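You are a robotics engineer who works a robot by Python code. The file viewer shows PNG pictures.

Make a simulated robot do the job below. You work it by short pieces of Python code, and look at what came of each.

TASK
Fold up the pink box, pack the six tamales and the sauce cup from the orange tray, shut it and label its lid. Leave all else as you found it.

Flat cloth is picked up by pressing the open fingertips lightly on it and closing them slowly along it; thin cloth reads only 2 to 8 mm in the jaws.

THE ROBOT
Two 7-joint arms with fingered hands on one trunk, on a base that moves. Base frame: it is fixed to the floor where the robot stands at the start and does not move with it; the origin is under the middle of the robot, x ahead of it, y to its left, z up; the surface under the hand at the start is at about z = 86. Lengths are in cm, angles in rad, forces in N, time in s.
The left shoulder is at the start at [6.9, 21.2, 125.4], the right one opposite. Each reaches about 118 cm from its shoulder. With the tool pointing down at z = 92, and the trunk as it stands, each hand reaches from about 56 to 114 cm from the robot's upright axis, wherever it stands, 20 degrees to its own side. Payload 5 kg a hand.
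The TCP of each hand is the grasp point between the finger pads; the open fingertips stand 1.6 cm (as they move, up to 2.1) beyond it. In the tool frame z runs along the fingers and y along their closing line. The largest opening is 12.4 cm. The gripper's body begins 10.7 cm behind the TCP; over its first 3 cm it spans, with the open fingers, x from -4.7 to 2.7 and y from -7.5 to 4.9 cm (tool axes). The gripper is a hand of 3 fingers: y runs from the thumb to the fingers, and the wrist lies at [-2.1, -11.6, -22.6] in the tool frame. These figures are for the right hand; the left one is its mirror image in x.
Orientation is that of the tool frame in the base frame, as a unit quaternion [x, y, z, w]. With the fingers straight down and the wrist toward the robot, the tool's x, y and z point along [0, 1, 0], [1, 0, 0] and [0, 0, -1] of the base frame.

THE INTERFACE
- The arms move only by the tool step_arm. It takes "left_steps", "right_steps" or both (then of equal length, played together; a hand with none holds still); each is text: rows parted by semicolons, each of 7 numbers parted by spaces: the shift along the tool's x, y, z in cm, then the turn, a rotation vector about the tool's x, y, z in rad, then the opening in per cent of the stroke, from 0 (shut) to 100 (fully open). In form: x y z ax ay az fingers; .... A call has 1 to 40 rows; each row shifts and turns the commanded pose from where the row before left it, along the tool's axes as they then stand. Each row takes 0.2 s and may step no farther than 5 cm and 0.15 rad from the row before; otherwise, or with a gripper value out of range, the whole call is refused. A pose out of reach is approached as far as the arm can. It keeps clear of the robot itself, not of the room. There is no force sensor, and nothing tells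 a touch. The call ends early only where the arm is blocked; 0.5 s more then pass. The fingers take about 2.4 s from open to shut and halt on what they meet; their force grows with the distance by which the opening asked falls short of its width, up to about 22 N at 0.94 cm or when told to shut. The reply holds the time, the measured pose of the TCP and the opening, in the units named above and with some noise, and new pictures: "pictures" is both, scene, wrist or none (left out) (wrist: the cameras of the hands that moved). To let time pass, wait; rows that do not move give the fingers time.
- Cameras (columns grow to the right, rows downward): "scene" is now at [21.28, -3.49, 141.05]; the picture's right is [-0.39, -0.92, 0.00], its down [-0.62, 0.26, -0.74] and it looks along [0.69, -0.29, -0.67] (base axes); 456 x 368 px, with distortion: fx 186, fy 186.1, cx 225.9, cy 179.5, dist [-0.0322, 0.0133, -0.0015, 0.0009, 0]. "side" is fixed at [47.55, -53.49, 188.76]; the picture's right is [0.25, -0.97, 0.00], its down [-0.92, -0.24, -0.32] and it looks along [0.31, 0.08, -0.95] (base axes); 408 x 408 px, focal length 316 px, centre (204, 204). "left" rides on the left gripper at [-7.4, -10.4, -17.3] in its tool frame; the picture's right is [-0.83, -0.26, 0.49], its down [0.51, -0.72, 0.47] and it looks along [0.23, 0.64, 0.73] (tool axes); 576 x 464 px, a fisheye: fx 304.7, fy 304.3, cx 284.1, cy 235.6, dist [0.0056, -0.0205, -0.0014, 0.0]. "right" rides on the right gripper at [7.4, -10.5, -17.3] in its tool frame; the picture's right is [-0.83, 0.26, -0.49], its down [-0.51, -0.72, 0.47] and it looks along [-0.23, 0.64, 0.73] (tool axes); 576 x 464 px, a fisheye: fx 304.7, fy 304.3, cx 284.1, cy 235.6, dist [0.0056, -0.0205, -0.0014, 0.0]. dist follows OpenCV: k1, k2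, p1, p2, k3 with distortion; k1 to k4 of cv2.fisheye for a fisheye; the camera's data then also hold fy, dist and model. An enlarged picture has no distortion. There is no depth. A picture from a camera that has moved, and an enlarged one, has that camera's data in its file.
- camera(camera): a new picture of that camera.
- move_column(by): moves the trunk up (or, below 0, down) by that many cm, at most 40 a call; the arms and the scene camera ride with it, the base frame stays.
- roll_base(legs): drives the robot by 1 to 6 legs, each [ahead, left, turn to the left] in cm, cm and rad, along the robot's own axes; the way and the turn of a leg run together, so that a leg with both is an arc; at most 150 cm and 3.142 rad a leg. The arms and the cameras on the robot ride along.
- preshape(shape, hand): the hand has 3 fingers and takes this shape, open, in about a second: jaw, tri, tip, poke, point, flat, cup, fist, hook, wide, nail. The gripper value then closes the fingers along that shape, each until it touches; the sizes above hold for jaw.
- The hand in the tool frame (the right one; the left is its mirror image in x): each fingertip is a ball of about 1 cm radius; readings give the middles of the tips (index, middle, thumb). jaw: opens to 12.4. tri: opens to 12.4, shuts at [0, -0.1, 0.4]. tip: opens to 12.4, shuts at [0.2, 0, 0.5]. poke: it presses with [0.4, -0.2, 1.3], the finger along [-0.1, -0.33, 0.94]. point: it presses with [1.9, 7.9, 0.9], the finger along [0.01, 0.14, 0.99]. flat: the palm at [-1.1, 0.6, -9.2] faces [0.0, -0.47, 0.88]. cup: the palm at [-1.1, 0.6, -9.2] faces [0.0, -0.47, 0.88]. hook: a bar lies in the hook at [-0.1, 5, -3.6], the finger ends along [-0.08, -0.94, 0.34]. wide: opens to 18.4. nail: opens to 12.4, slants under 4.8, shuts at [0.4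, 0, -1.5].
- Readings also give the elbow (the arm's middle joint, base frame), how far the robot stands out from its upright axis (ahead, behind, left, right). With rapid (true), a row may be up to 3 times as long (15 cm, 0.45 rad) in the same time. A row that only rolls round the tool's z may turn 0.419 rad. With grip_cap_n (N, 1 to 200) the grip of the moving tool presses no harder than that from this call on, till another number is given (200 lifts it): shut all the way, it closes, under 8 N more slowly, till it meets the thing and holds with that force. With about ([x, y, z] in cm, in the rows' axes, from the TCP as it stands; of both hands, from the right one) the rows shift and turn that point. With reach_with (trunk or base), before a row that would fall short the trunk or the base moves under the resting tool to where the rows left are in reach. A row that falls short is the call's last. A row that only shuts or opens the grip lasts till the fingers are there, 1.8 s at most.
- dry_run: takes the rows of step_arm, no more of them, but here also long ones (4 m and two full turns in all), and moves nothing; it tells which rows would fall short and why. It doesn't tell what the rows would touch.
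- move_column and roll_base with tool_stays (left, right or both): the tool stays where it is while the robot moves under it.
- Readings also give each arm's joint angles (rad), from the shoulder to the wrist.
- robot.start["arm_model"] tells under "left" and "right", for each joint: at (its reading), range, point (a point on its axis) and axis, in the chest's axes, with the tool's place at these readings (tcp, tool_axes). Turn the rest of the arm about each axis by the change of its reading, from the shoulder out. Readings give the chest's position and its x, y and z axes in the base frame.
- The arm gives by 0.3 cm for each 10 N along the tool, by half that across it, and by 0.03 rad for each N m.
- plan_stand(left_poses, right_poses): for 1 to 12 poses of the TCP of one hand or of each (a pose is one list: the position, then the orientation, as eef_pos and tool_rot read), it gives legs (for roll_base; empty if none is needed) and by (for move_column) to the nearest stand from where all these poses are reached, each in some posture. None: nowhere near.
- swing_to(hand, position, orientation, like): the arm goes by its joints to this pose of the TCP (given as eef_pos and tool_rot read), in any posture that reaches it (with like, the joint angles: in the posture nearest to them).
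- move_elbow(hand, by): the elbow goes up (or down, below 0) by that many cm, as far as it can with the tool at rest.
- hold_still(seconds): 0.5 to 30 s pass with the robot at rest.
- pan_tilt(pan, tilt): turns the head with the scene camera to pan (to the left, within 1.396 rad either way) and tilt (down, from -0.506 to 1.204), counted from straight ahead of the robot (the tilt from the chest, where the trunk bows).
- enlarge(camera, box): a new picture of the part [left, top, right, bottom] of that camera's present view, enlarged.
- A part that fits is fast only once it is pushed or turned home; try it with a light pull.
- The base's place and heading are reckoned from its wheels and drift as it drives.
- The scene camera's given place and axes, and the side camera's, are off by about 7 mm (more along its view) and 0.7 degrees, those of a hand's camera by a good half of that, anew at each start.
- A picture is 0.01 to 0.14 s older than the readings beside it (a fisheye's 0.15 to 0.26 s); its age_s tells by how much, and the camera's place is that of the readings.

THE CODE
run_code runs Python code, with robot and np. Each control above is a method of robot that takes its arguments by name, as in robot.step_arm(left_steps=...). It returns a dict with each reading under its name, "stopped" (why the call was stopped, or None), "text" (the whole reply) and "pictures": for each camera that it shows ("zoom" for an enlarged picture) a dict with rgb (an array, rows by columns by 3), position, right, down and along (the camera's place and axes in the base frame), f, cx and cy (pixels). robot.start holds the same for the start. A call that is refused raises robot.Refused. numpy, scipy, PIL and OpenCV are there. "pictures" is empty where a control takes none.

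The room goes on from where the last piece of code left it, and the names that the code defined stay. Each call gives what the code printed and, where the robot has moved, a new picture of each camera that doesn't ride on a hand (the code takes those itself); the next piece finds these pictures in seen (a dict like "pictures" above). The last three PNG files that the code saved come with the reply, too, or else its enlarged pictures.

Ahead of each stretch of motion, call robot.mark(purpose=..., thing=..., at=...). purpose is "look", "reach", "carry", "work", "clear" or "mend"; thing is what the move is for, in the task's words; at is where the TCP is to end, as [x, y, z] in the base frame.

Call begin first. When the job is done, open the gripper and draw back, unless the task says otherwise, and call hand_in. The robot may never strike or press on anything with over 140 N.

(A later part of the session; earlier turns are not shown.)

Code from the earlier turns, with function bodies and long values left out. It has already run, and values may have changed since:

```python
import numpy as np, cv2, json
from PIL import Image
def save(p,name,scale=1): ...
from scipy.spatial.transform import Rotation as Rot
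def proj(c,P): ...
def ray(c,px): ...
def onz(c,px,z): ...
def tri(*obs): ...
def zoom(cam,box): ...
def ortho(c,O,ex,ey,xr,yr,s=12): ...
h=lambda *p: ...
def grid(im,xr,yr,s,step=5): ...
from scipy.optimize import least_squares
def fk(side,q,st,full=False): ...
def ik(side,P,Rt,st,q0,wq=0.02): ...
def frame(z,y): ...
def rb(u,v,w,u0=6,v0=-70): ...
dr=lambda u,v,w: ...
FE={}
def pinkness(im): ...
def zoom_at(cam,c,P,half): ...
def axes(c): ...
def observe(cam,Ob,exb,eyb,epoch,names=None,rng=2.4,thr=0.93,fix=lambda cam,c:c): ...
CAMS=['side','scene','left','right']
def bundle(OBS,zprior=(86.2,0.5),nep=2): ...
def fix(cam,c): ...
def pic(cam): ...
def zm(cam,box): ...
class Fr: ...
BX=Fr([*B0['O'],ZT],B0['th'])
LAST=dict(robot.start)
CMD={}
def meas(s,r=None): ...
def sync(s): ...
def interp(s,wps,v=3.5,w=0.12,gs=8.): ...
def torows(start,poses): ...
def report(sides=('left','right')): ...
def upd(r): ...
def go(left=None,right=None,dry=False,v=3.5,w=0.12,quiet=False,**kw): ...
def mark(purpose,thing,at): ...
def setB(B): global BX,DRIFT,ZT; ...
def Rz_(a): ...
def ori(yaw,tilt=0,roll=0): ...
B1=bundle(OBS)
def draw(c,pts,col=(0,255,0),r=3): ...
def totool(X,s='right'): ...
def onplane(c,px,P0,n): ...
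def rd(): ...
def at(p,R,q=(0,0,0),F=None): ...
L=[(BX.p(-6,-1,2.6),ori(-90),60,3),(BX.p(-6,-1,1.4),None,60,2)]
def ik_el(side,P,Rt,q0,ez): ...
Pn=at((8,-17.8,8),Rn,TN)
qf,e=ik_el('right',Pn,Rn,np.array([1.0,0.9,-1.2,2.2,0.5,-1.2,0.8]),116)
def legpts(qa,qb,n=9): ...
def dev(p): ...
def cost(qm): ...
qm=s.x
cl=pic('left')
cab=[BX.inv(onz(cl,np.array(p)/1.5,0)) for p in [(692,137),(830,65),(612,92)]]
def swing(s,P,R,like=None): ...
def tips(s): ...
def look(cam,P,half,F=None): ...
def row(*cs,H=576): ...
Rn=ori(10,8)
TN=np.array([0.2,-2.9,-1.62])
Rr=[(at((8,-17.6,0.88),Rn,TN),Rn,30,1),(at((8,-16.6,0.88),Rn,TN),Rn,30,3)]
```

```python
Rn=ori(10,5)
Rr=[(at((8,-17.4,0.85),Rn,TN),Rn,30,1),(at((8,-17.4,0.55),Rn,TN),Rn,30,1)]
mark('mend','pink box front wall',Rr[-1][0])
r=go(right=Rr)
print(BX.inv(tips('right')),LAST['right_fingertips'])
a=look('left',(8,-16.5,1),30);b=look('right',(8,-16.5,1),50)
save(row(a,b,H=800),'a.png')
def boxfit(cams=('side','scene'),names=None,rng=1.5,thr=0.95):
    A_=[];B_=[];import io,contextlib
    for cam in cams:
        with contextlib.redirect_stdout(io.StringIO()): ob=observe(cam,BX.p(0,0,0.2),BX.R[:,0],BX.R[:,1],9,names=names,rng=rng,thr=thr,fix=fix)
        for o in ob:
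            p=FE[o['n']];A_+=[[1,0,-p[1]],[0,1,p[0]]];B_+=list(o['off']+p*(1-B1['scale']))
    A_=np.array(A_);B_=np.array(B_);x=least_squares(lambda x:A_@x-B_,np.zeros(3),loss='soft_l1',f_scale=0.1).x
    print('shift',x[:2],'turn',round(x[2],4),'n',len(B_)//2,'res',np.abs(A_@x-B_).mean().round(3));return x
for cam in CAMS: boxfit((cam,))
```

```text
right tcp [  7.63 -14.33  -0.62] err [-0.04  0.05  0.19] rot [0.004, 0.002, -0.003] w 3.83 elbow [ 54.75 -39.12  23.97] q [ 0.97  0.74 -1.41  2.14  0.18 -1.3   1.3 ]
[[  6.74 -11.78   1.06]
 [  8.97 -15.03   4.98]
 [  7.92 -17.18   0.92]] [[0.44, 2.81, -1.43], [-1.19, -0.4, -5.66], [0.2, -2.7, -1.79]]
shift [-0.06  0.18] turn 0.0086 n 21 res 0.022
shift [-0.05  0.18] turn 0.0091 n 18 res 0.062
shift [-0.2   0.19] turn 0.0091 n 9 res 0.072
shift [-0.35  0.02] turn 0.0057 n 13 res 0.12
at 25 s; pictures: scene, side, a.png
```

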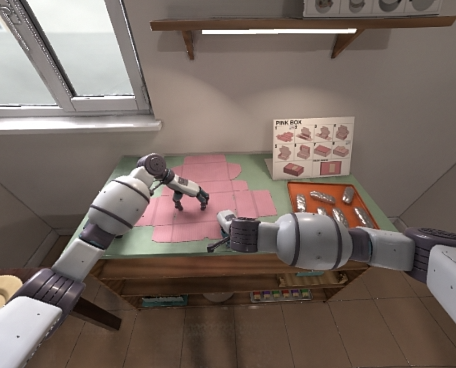

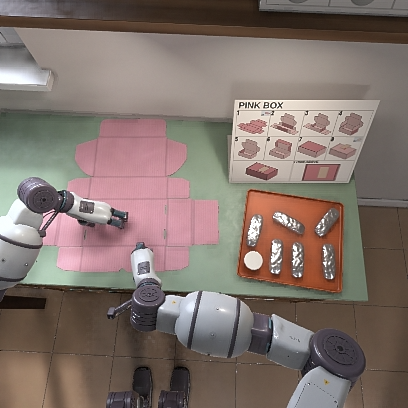

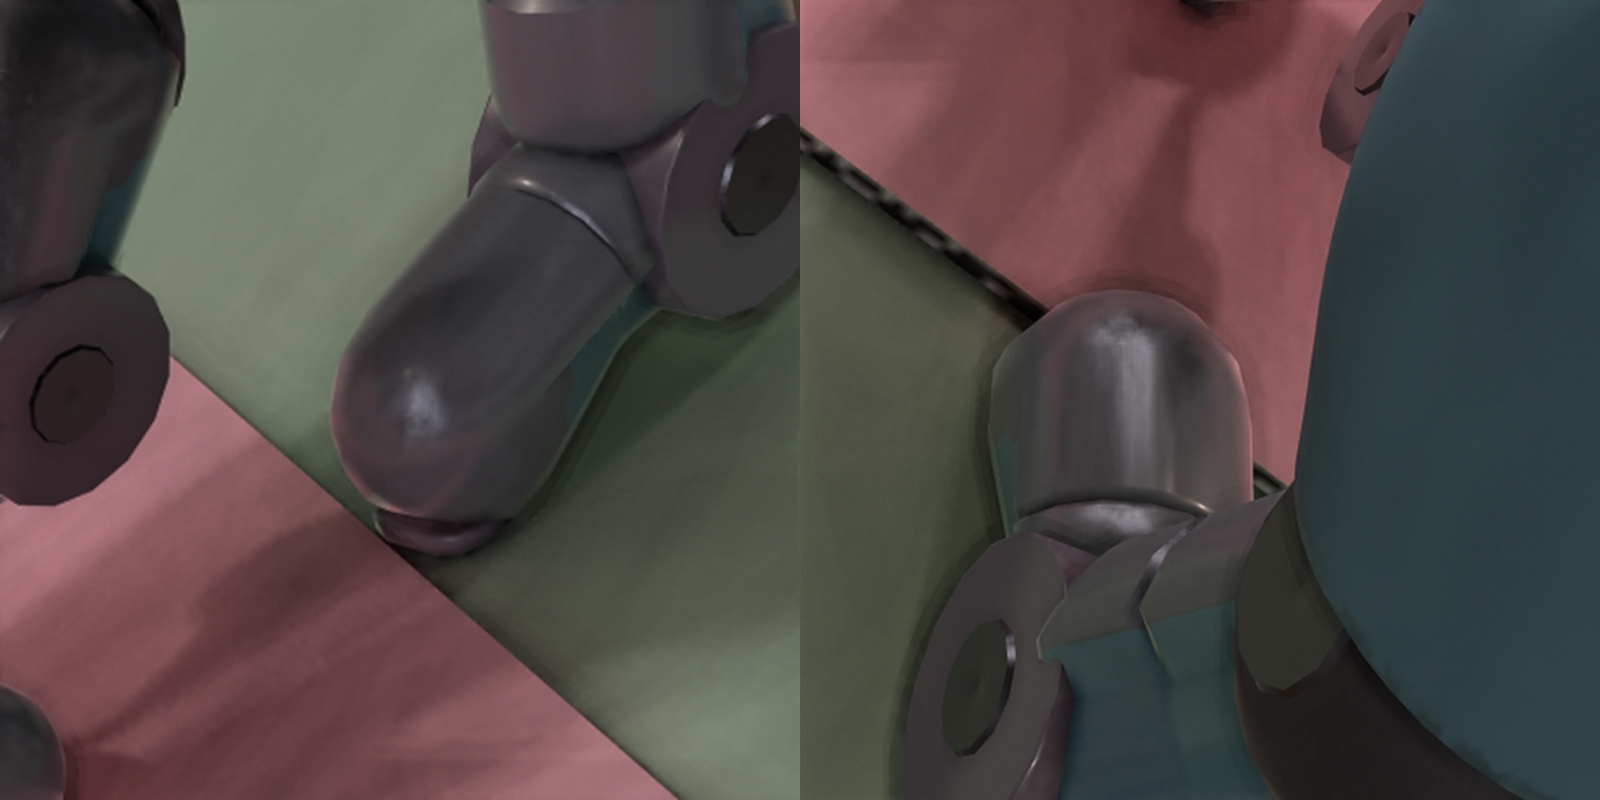

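```python
def rebase(x):
    global BX
    BX=Fr(BX.p(x[0],x[1],0),BX.th+x[2])
rebase([-0.1,0.18,0.009])
def rotabout(P,R,c,ax,deg):
    Q=Rot.from_rotvec(np.radians(deg)*np.array(ax,float)).as_matrix();return c+Q@(P-c),Q@R
Rn=ori(10,8)
P0=at((8,-16.85,0.8),Rn,TN)
cF=BX.p(0,-8.22,0.1);axF=-BX.R[:,0]
Rr=[(P0,Rn,30,2)]+[(*rotabout(P0,Rn,cF,axF,d),30,1) for d in (2,5,9,14)]
mark('work','pink box front wall',Rr[-1][0])
r=go(right=Rr)
print(BX.inv(tips('right')),LAST['right_fingertips'])
a=look('left',(8,-16.5,2),40);b=look('right',(6,-16.5,2),90)
save(row(a,b,H=800),'a.png')
```

```text
right tcp [  7.56 -13.72   0.9 ] err [-0.1  -0.   -0.05] rot [0.002, 0.002, -0.002] w 3.72 elbow [ 53.94 -37.32  25.97] q [ 1.05  0.72 -1.36  2.08  0.5  -1.32  1.2 ]
[[  6.72 -10.92   2.04]
 [  8.95 -13.32   6.52]
 [  7.95 -16.57   2.9 ]] [[0.41, 2.78, -1.4], [-1.19, -0.4, -5.66], [0.18, -3.06, -1.7]]
at 27 s; pictures: scene, side, a.png
```

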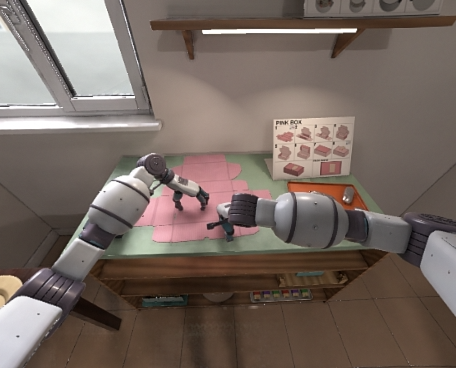

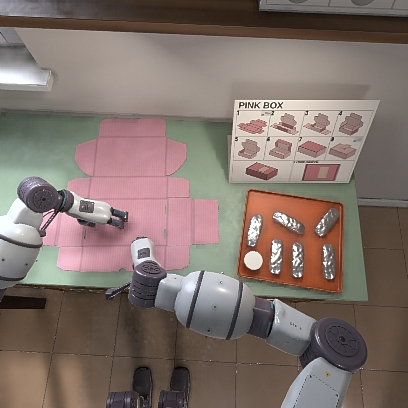

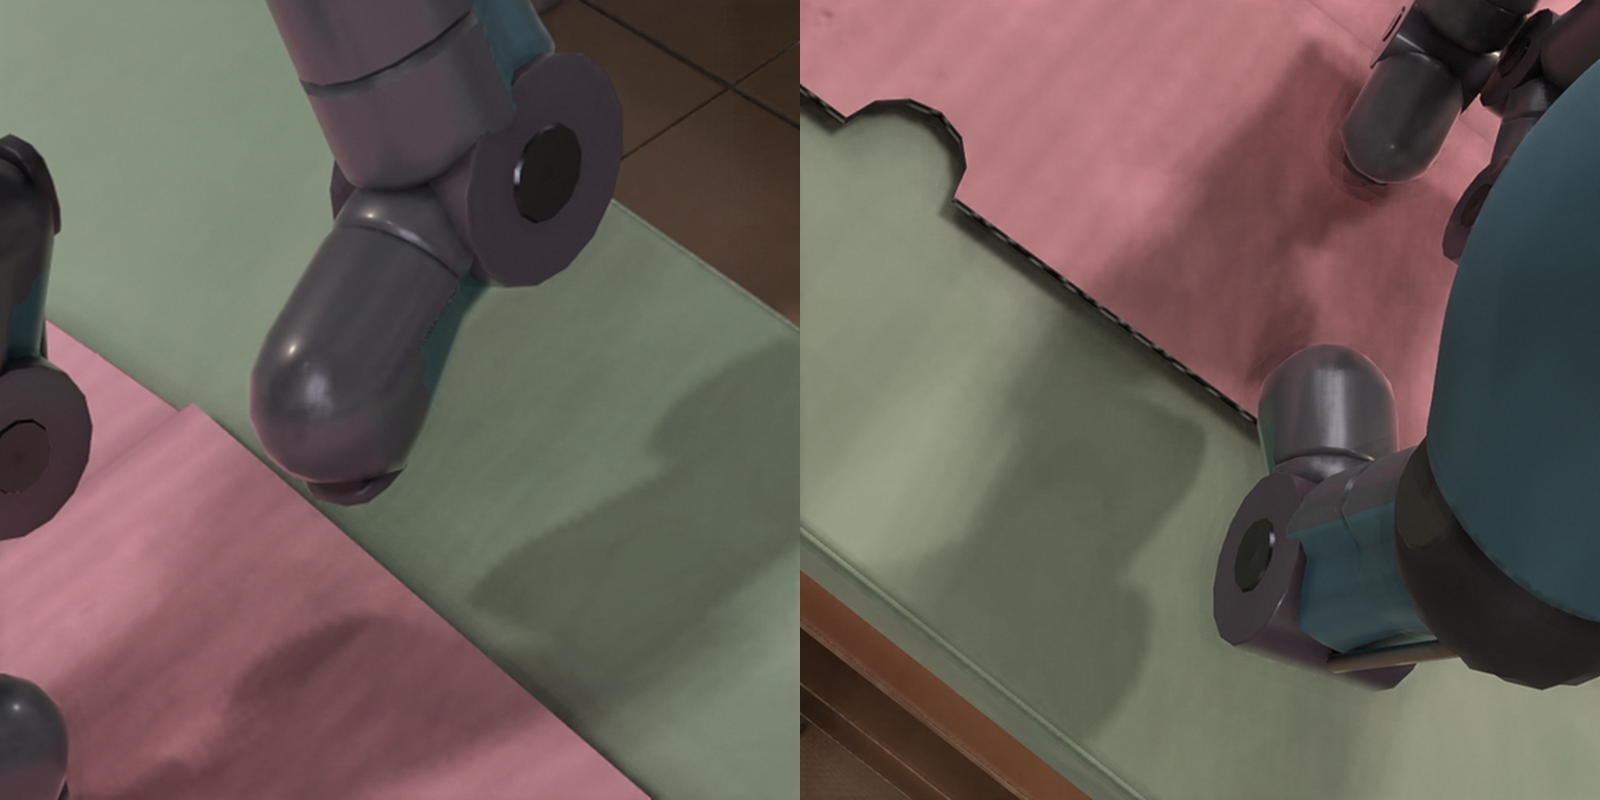

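```python
PAN={}
def addp(n,par,hp,ax,poly): PAN[n]=(par,np.array([*hp,0.1]) if hp else None,np.array(ax,float) if ax else None,np.array([[*p,0.2] for p in poly],float))
addp('base',None,None,None,[(-13.8,-8.2),(13.8,-8.2),(13.8,8.2),(-13.8,8.2)])
addp('F','base',(0,-8.2),(-1,0,0),[(-13.5,-8.2),(-13.5,-16.45),(-1.05,-16.45),(-.7,-15.7),(0,-15.45),(.7,-15.7),(1.05,-16.45),(13.5,-16.45),(13.5,-8.2)])
addp('B','base',(0,8.2),(1,0,0),[(-13.5,8.2),(-13.5,16.4),(13.5,16.4),(13.5,8.2)])
addp('lid','B',(0,16.4),(1,0,0),[(-12.65,16.4),(-12.65,32.3),(12.65,32.3),(12.65,16.4)])
addp('tuck','lid',(0,32.3),(1,0,0),[(-12.3,32.3),(-12.2,38.5),(-11.7,39.5),(-10.6,40),(10.6,40),(11.7,39.5),(12.2,38.5),(12.3,32.3)])
for s,n in((1,'R'),(-1,'L')):
    m=lambda ps,t=1:[(s*a_,t*b_) for a_,b_ in ps];ax=(0,-s,0)
    ear=[(13.5,8.5),(13.5,16.2),(18.6,15.85),(21.2,14.6),(21.2,8.9),(20.8,8.5)]
    addp('eF'+n,'F',(s*13.5,0),ax,m(ear,-1));addp('eB'+n,'B',(s*13.5,0),ax,m(ear))
    addp('o'+n,'base',(s*13.8,0),ax,m([(13.8,-8.3),(22.2,-8.3),(22.2,8.3),(13.8,8.3)]))
    addp('s'+n,'o'+n,(s*22.2,0),ax,m([(22.2,-7.85),(22.9,-7.85),(22.9,7.85),(22.2,7.85)]))
    addp('i'+n,'s'+n,(s*22.9,0),ax,m([(22.9,-7.85),(30.9,-7.6),(30.9,-5.8),(31.25,-5.7),(31.25,-2.8),(30.9,-2.7),(30.9,2.7),(31.25,2.8),(31.25,5.7),(30.9,5.8),(30.9,7.6),(22.9,7.85)]))
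    addp('f'+n,'lid',(s*12.65,0),ax,m([(12.65,16.7),(14.2,17.0),(15.8,17.9),(17.8,20),(20.05,23.3),(20.05,29.1),(12.65,31.7)]))
ANG={n:0. for n in PAN if n!='base'}
def ptf(n,A):
    par,hp,ax,_=PAN[n]
    if par is None: return np.eye(3),np.zeros(3)
    Rp,tp=ptf(par,A);Q=Rot.from_rotvec(ax*np.radians(A[n])).as_matrix();return Rp@Q,tp+Rp@(hp-Q@hp)
def ppt(n,p,A=None):
    R_,t=ptf(n,A or ANG);p=np.array(p,float)
    if p.shape[-1]==2: p=np.concatenate([p,np.full(p.shape[:-1]+(1,),0.2)],-1)
    return p@R_.T+t
def over(c,A=None,only=None,col=(0,255,255),sc=1):
    im=np.array(Image.fromarray(c['rgb']).resize((int(c['rgb'].shape[1]*sc),int(c['rgb'].shape[0]*sc)),Image.LANCZOS))
    for n in (only or PAN):
        q=ppt(n,PAN[n][3],A);q=np.vstack([q,q[:1]]);q=np.vstack([np.linspace(q[i],q[i+1],6) for i in range(len(q)-1)])
        W=q@BX.R.T+BX.O
        if ((W-c['position'])@c['along']).min()<1: continue
        cv2.polylines(im,[np.round((proj(c,W)*sc-.5)*8).astype(np.int32)],False,col,1,cv2.LINE_AA,3)
    return im
ANG['F']=14
s1=zm('scene',[140,170,260,260]);s2=zm('side',[40,190,200,300])
save(row(over(s1,sc=2),over(pic('right'),sc=2),H=800),'a.png')
```

```text
at 27 s; pictures: a.png
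```

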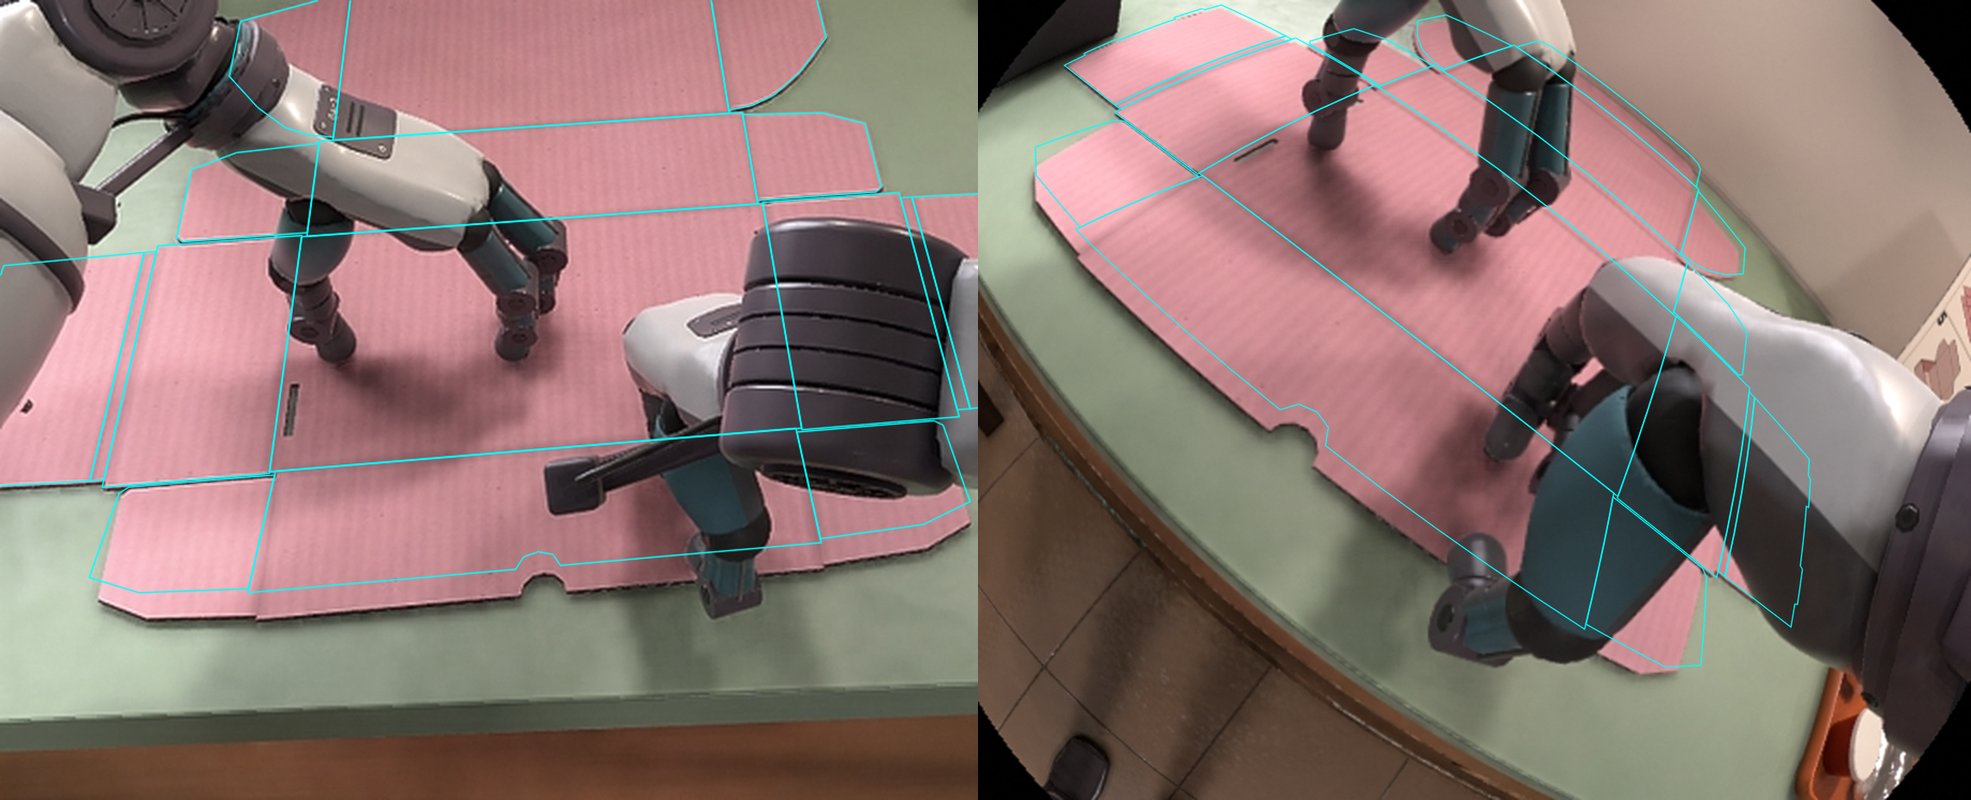

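```python
ANG['F']=0
s1=look('scene',(-8,-14,0),31);b=look('right',(0,-16.5,0),50);a=look('left',(-12,-15,0),70)
save(row(over(s1,sc=2),over(b,sc=1.5),H=800),'a.png')
save(row(over(a,sc=1.5),over(look('left',(13,-15,0),40),sc=1.5),H=800),'b.png')
```

```text
at 27 s; pictures: a.png, b.png
```

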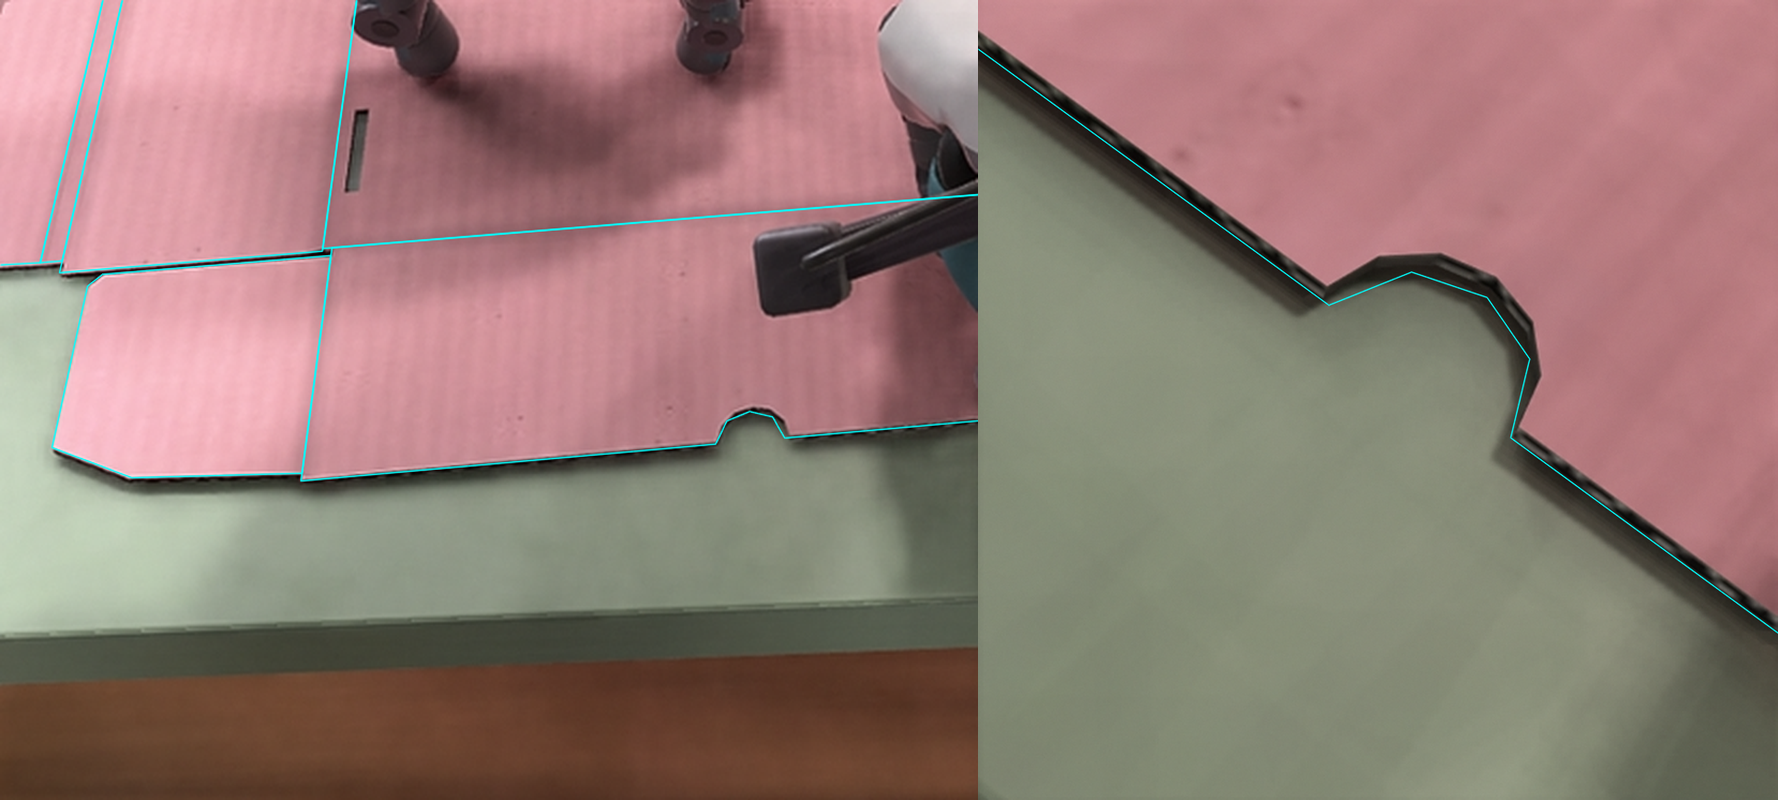

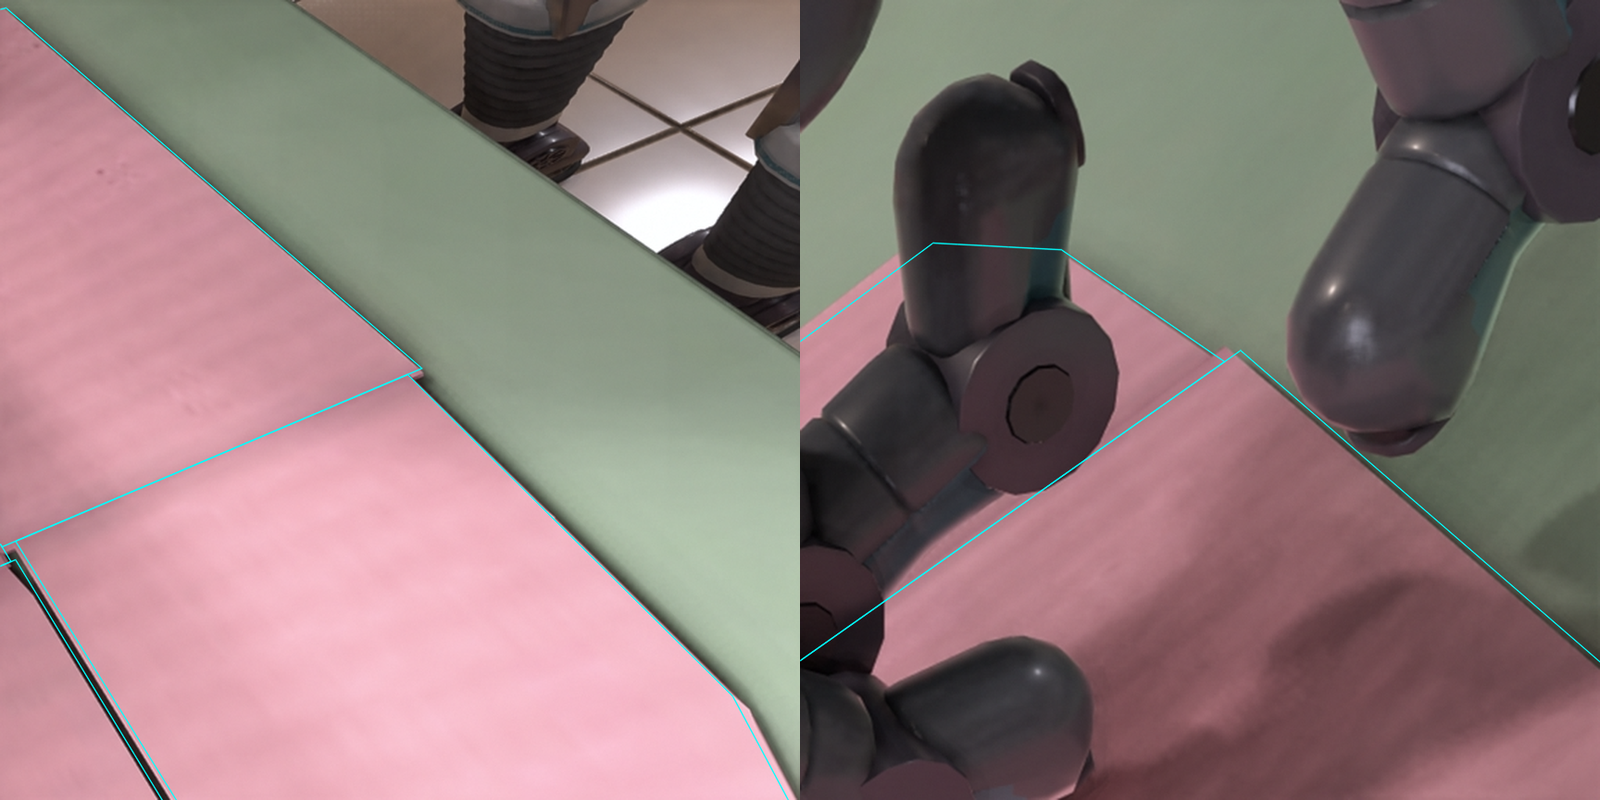

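```python
Rn=ori(10,9)
P0=at((8,-16.75,0.8),Rn,TN)
Rr=[(at((8,-17.7,1.6),Rn,TN),Rn,30,2),(at((8,-17.6,0.8),Rn,TN),Rn,30,1),(P0,Rn,30,2)]
mark('mend','pink box front wall',Rr[-1][0])
r=go(right=Rr)
print(BX.inv(tips('right')),LAST['right_fingertips'])
a=look('left',(8,-16.5,1),30);b=look('right',(3,-16.5,1),70)
save(row(over(a),over(b),H=800),'a.png')
```

```text
right tcp [  7.72 -13.85  -0.26] err [ 0.06 -0.2   0.09] rot [-0.003, 0.003, -0.001] w 3.72 elbow [ 54.86 -40.23  24.14] q [ 0.96  0.75 -1.42  2.14  0.11 -1.27  1.32]
[[  6.88 -11.42   1.55]
 [  9.12 -14.89   5.27]
 [  7.96 -17.2    0.86]] [[0.41, 2.78, -1.4], [-1.19, -0.4, -5.66], [0.34, -3.13, -1.62]]
at 28 s; pictures: scene, side, a.png
```

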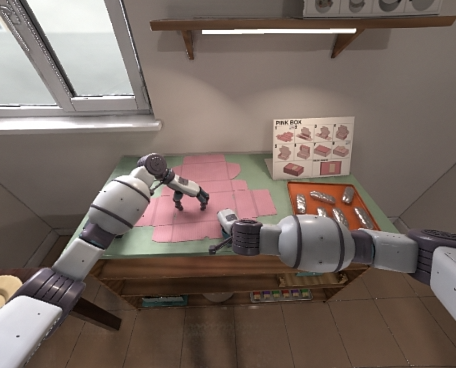

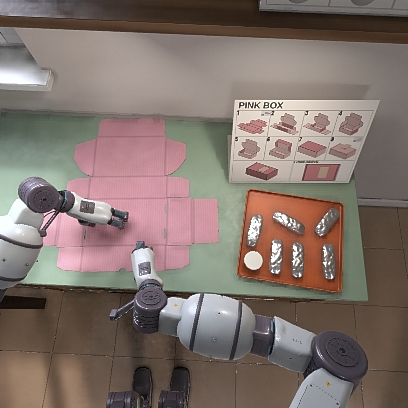

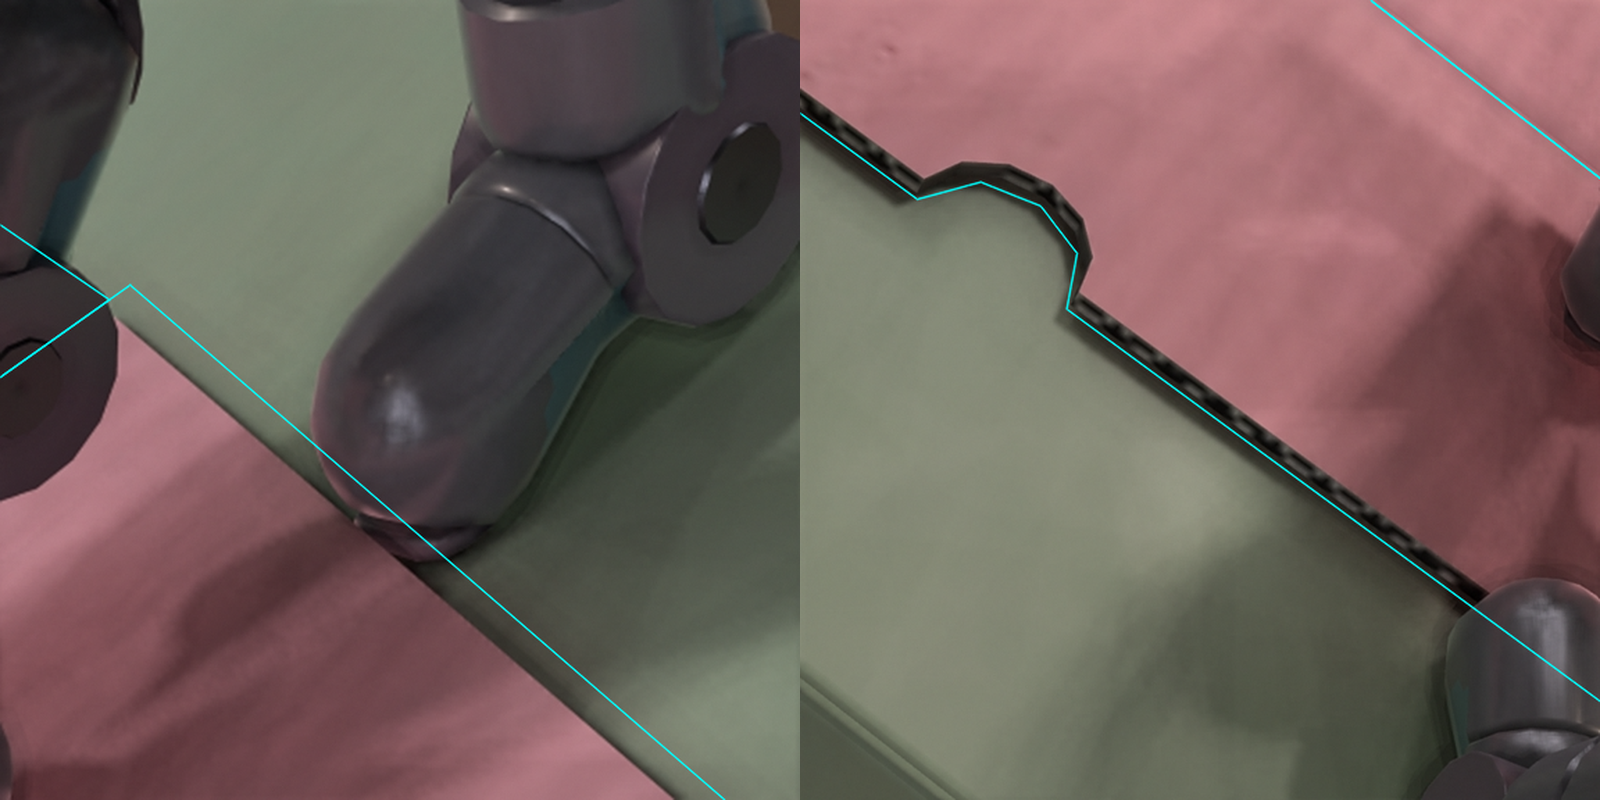

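```python
Rn=ori(10,4)
TN2=np.array([0.2,-3.75,-1.2])
Rr=[(at((8,-17.9,1.35),Rn,TN2),Rn,45,3)]
mark('mend','pink box front wall',Rr[-1][0])
r=go(right=Rr)
print(BX.inv(tips('right')),LAST['right_fingertips'])
x=boxfit(('side','scene'));rebase(x)
a=look('left',(8,-18.5,1.5),34);P,R=meas('right');b=zm('right',[230,290,350,410])
save(row(draw(a,tips('right')),draw(b,tips('right')),H=864),'a.png')
```

```text
right tcp [  7.36 -14.04   0.35] err [-0.17  0.06 -0.06] rot [-0.0, -0.001, 0.002] w 5.57 elbow [ 54.44 -38.67  24.81] q [ 0.99  0.73 -1.4   2.14  0.24 -1.31  1.27]
[[  6.55 -10.43   1.37]
 [  8.67 -14.61   5.97]
 [  8.   -17.94   1.1 ]] [[0.16, 3.76, -0.76], [-1.19, -0.4, -5.66], [0.06, -3.89, -1.02]]
shift [0.   0.16] turn 0.0097 n 39 res 0.04
at 30 s; pictures: scene, side, a.png
```

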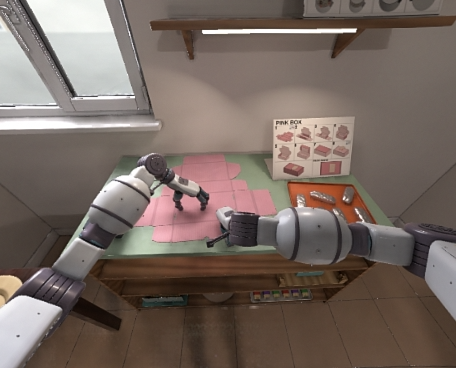

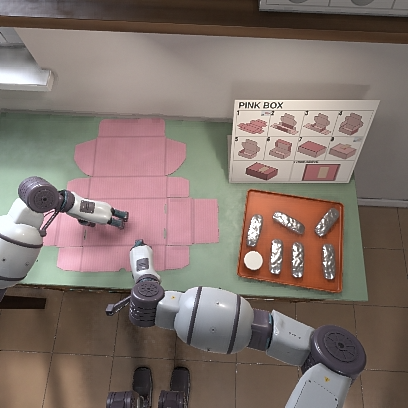

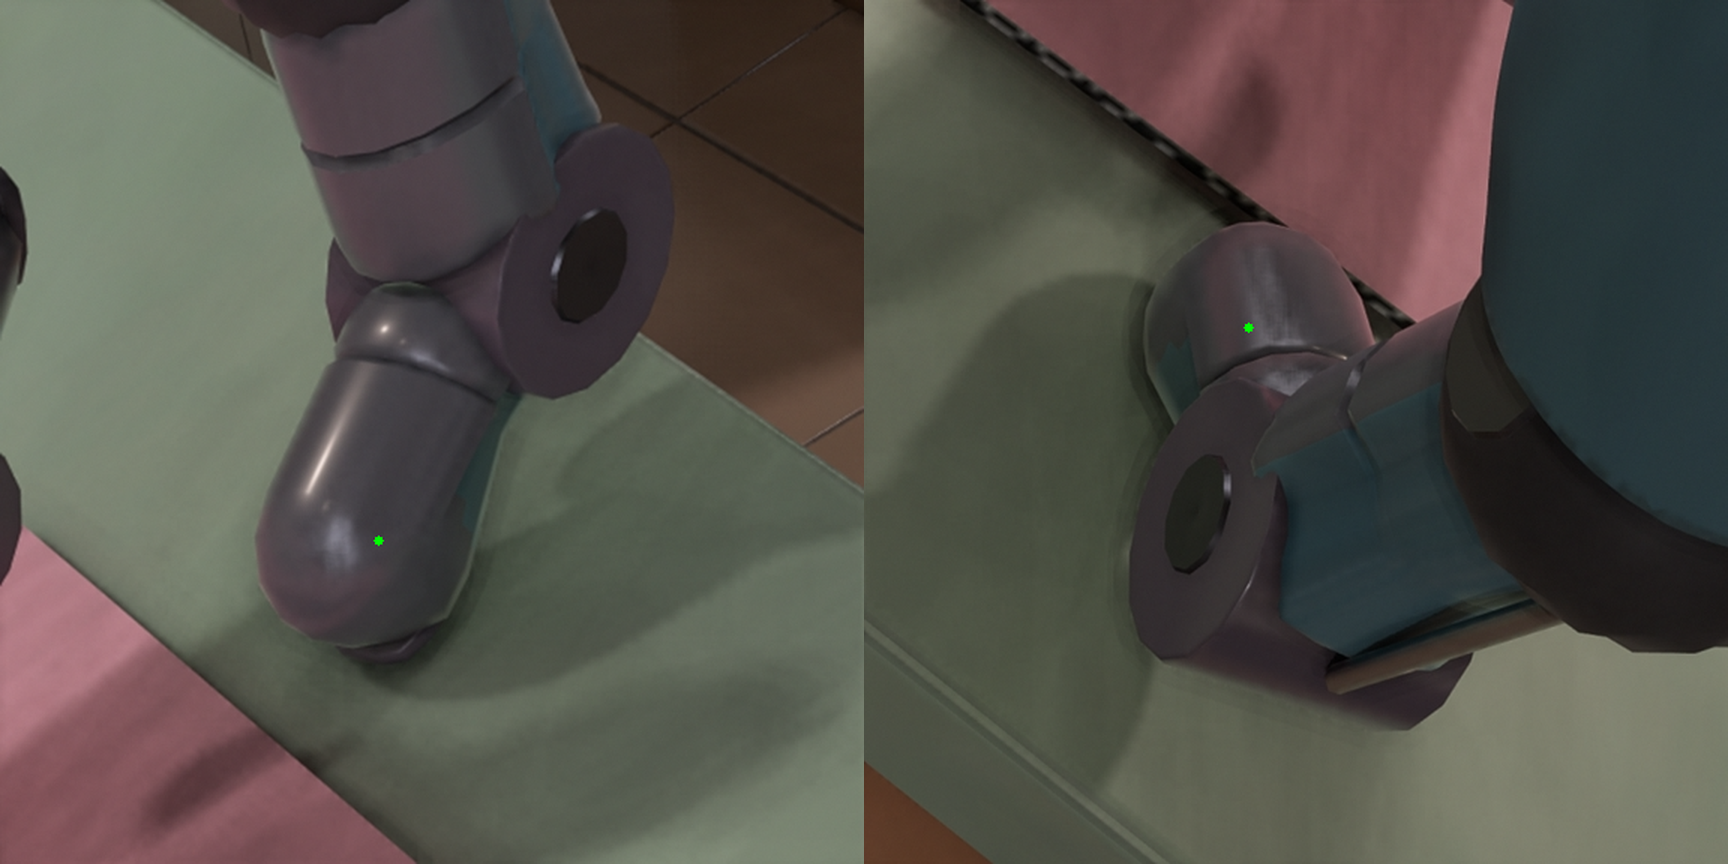

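```python
X,e=tri((a,np.array([589,266])/1.5),(b,np.array([1198-864,514])/1.5));ip=totool(X);print('IP',ip,e)
t=np.array(LAST['right_fingertips'][2]);print('slope',np.degrees(np.arctan2(t[2]-ip[2],t[1]-ip[1])))
for px in [(345,650),(375,662),(400,660),(432,632)]:
    print(px,[totool(onplane(a,np.array(px)/1.5,P+R[:,0]*x,R[:,0]))-t for x in (-0.4,0.06,0.6)])
Pm=tips('right')[1];z1=look('left',BX.inv(Pm),20)
z2=look('right',BX.inv(tips('left')[0]),20);z3=look('right',BX.inv(tips('left')[2]),20)
save(row(z1,z2,z3,H=600),'a.png')
```

```text
IP [ 0.73 -6.16 -2.6 ] [0.04777795187581525, 0.04777795187582203]
slope 34.9207918828166
(345, 650) [array([-0.46,  0.3 ,  1.27]), array([0.  , 0.6 , 0.89]), array([0.54, 0.95, 0.44])]
(375, 662) [array([-0.46, -0.02,  1.66]), array([0.  , 0.29, 1.27]), array([0.54, 0.64, 0.81])]
(400, 660) [array([-0.46, -0.32,  1.85]), array([ 0.  , -0.01,  1.46]), array([0.54, 0.36, 1.  ])]
(432, 632) [array([-0.46, -0.75,  1.8 ]), array([ 0.  , -0.43,  1.41]), array([ 0.54, -0.06,  0.95])]
at 30 s; pictures: a.png
```

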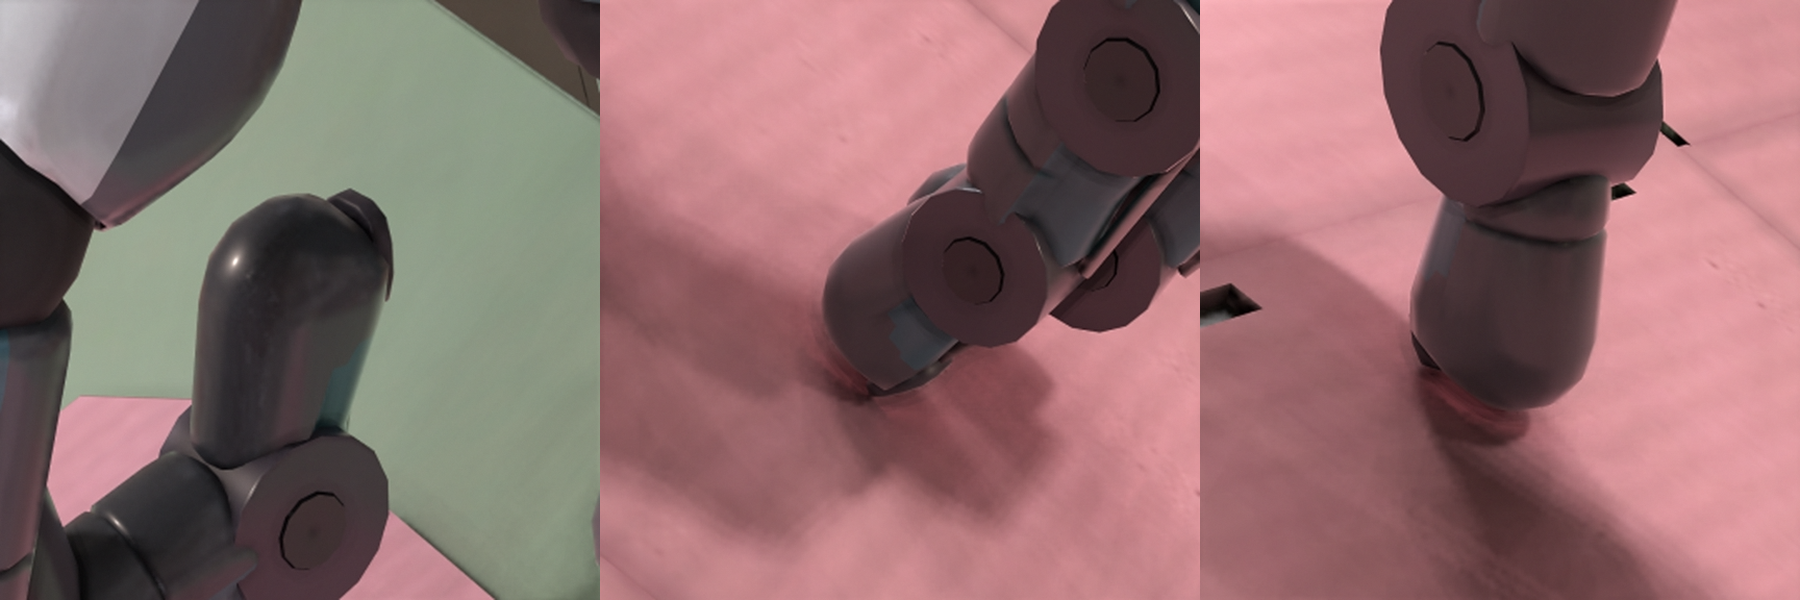

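```python
TN2=np.array([0.06,-3.89,-1.02]);Rn=ori(5,14)
P0=at((4,-16.9,0.8),Rn,TN2)
Rr=[(at((4,-17.8,1.3),Rn,TN2),Rn,45,2),(at((4,-17.7,0.8),Rn,TN2),Rn,45,1),(P0,Rn,45,2)]
L=[(CMD['left'][0]-[0,0,0.22],None,60,1)]
mark('mend','pink box front wall',Rr[-1][0])
r=go(left=L,right=Rr)
print(BX.inv(tips('right')),LAST['right_fingertips'])
a=look('left',(4,-16.5,1),34);b=look('right',(1,-16.5,1),70)
save(row(over(a),over(b),H=800),'a.png')
```

```text
left tcp [-5.99 -1.17  1.69] err [-0.06  0.06  0.51] rot [0.002, 0.002, 0.001] w 7.31 elbow [-36.91 -38.13  16.46] q [ 0.82  0.45 -0.59  1.49  1.25 -1.48 -1.04]
right tcp [  3.7  -13.1    0.99] err [-0.01 -0.21  0.24] rot [-0.003, 0.002, 0.005] w 5.53 elbow [ 50.46 -39.4   21.58] q [ 0.94  0.65 -1.42  2.12 -0.03 -1.38  1.39]
[[  3.22  -9.66   2.63]
 [  5.05 -14.72   6.39]
 [  3.85 -17.18   1.06]] [[0.16, 3.76, -0.76], [-1.19, -0.4, -5.66], [0.22, -3.94, -1.04]]
at 31 s; pictures: scene, side, a.png
```

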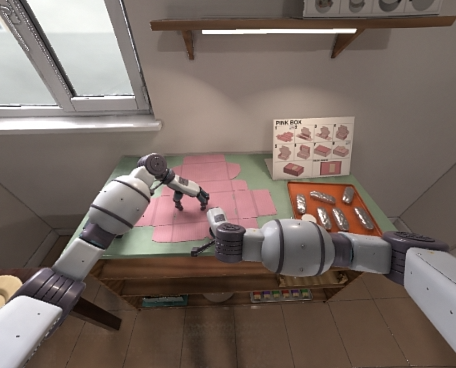

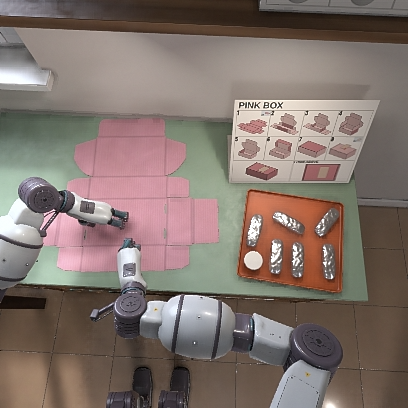

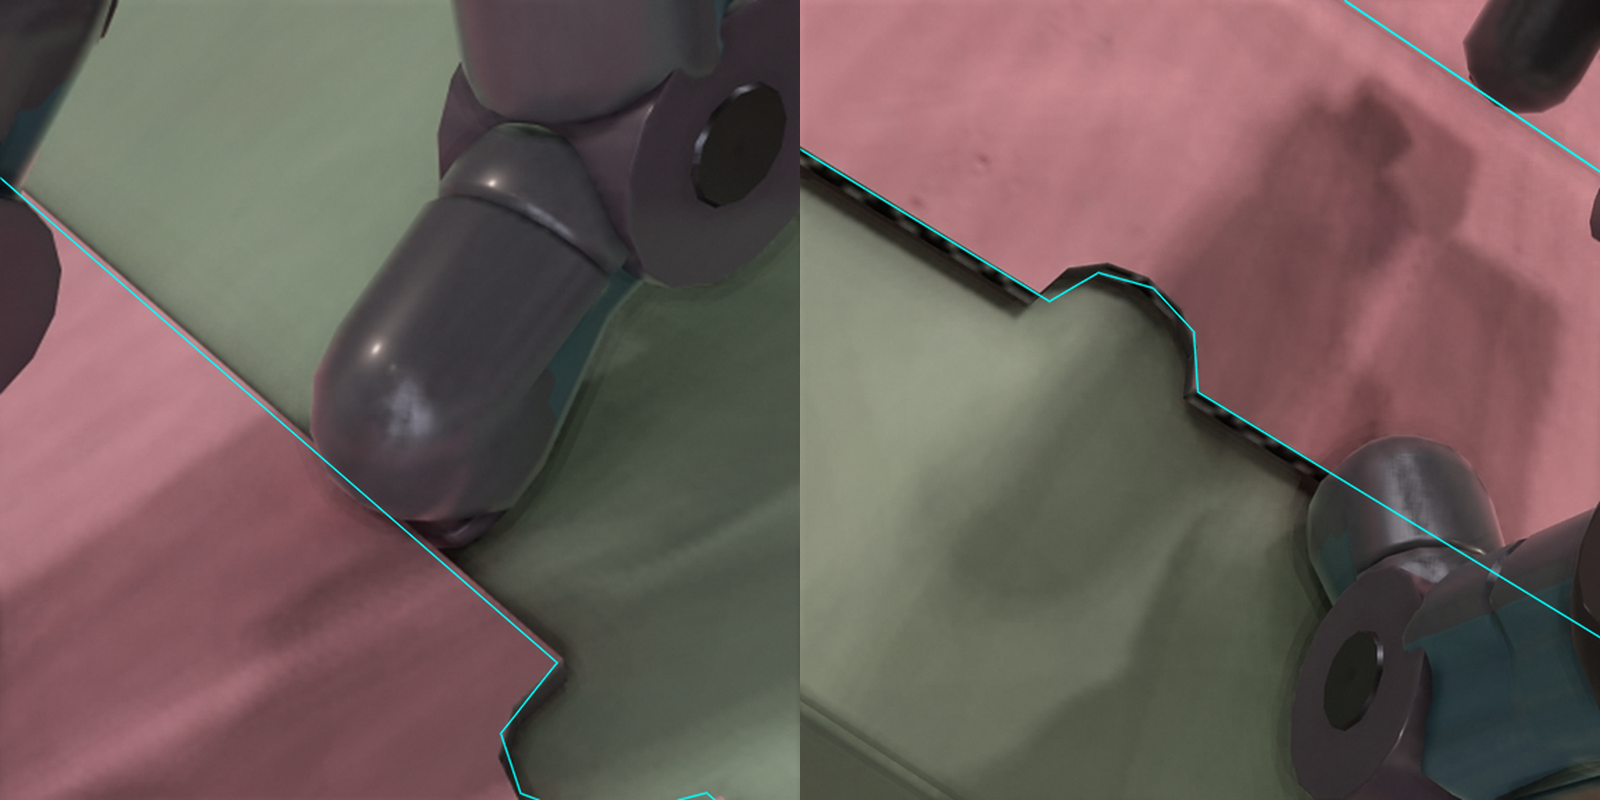

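```python
P0=at((4,-16.92,0.95),Rn,TN2)
cF=BX.p(0,-8.2,0.15);axF=-BX.R[:,0]
Rr=[(*rotabout(P0,Rn,cF,axF,d),45,1) for d in (3,8,14,20)]
mark('work','pink box front wall',Rr[-1][0])
r=go(right=Rr)
print(BX.inv(tips('right')),LAST['right_fingertips'])
ANG['F']=20
a=look('left',(4,-16,3),50);b=look('right',(1,-16,3),110)
save(row(over(a),over(b),H=800),'a.png')
```

```text
right tcp [  3.63 -12.48   2.4 ] err [-0.08 -0.11 -0.06] rot [0.002, -0.002, 0.002] w 5.58 elbow [ 49.23 -35.25  24.29] q [ 1.06  0.61 -1.33  2.03  0.48 -1.44  1.25]
[[  3.16  -8.69   2.78]
 [  4.95 -12.19   8.04]
 [  3.85 -16.15   3.83]] [[0.16, 3.76, -0.76], [-1.19, -0.4, -5.66], [0.12, -3.81, -1.05]]
at 32 s; pictures: scene, side, a.png
```

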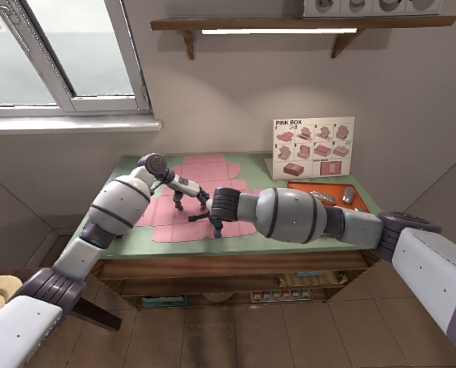

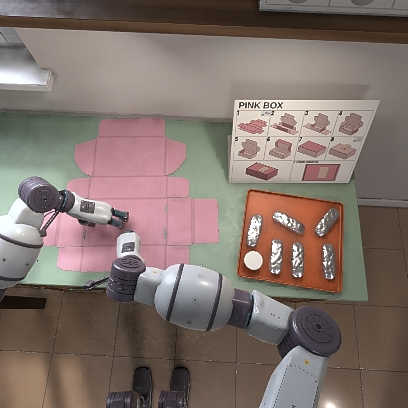

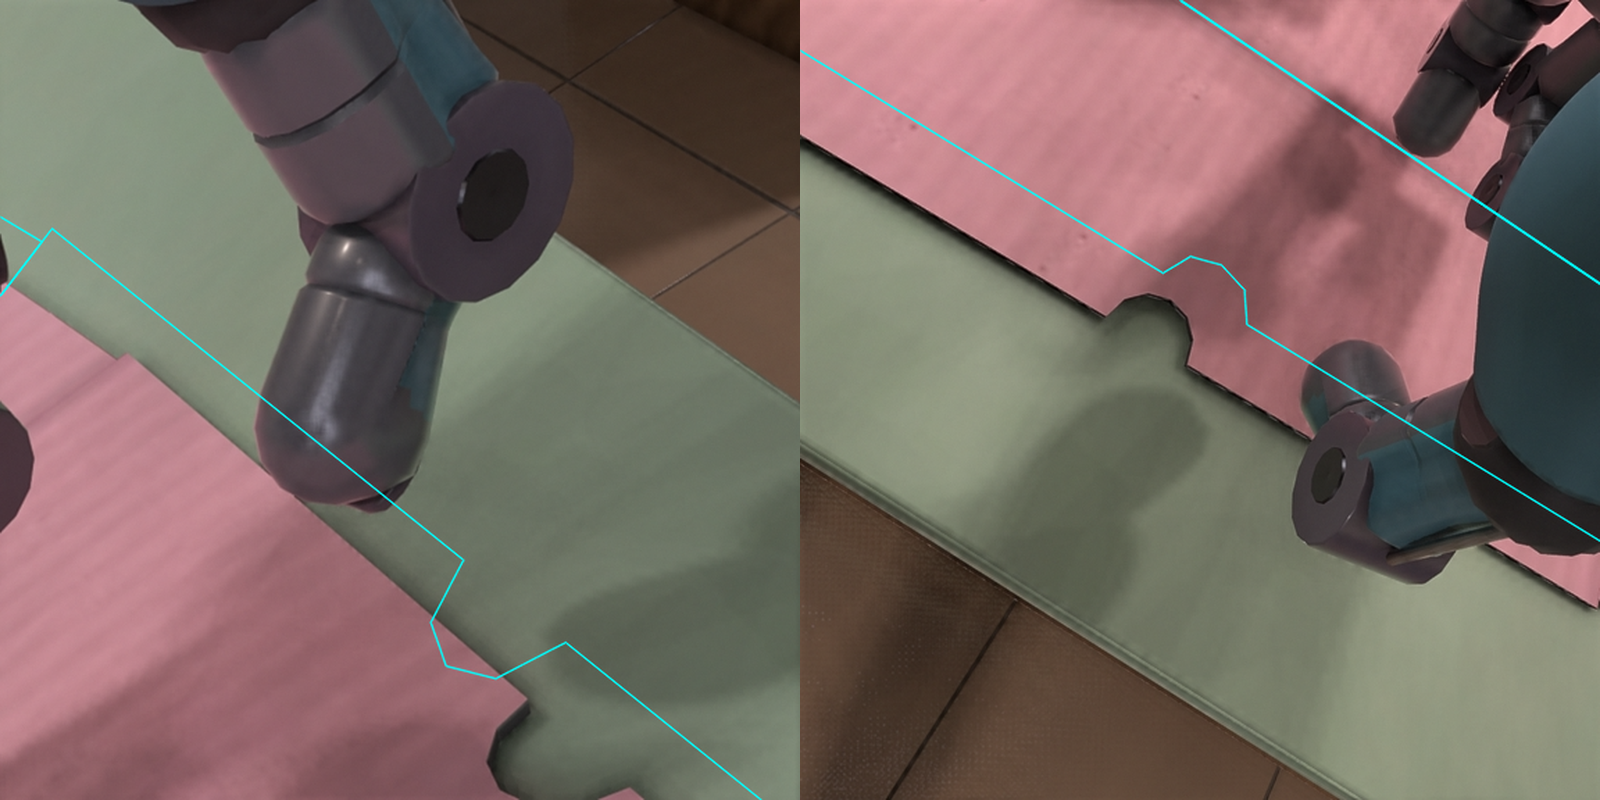

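```python
k=576/800
for pa,pb in [((527,698),(1186-800,365)),((632,788),(1103-800,315))]:
    X,e=tri((a,np.array(pa)*k),(b,np.array(pb)*k));print(BX.inv(X),e)
ANG['F']=3
s1=look('scene',(-10,-14,0),31);b=look('right',(-8,-16.5,0),50)
save(row(over(s1,sc=2),over(b,sc=1.5),H=800),'a.png')
boxfit(('side','scene'))
```

```text
[  0.91 -16.44   0.19] [0.15875199568322185, 0.15875199568321713]
[ -1.36 -16.44   0.22] [0.16016917633116756, 0.1601691763311543]
shift [ 0.   -0.01] turn 0.0003 n 35 res 0.023
at 32 s; pictures: a.png
```

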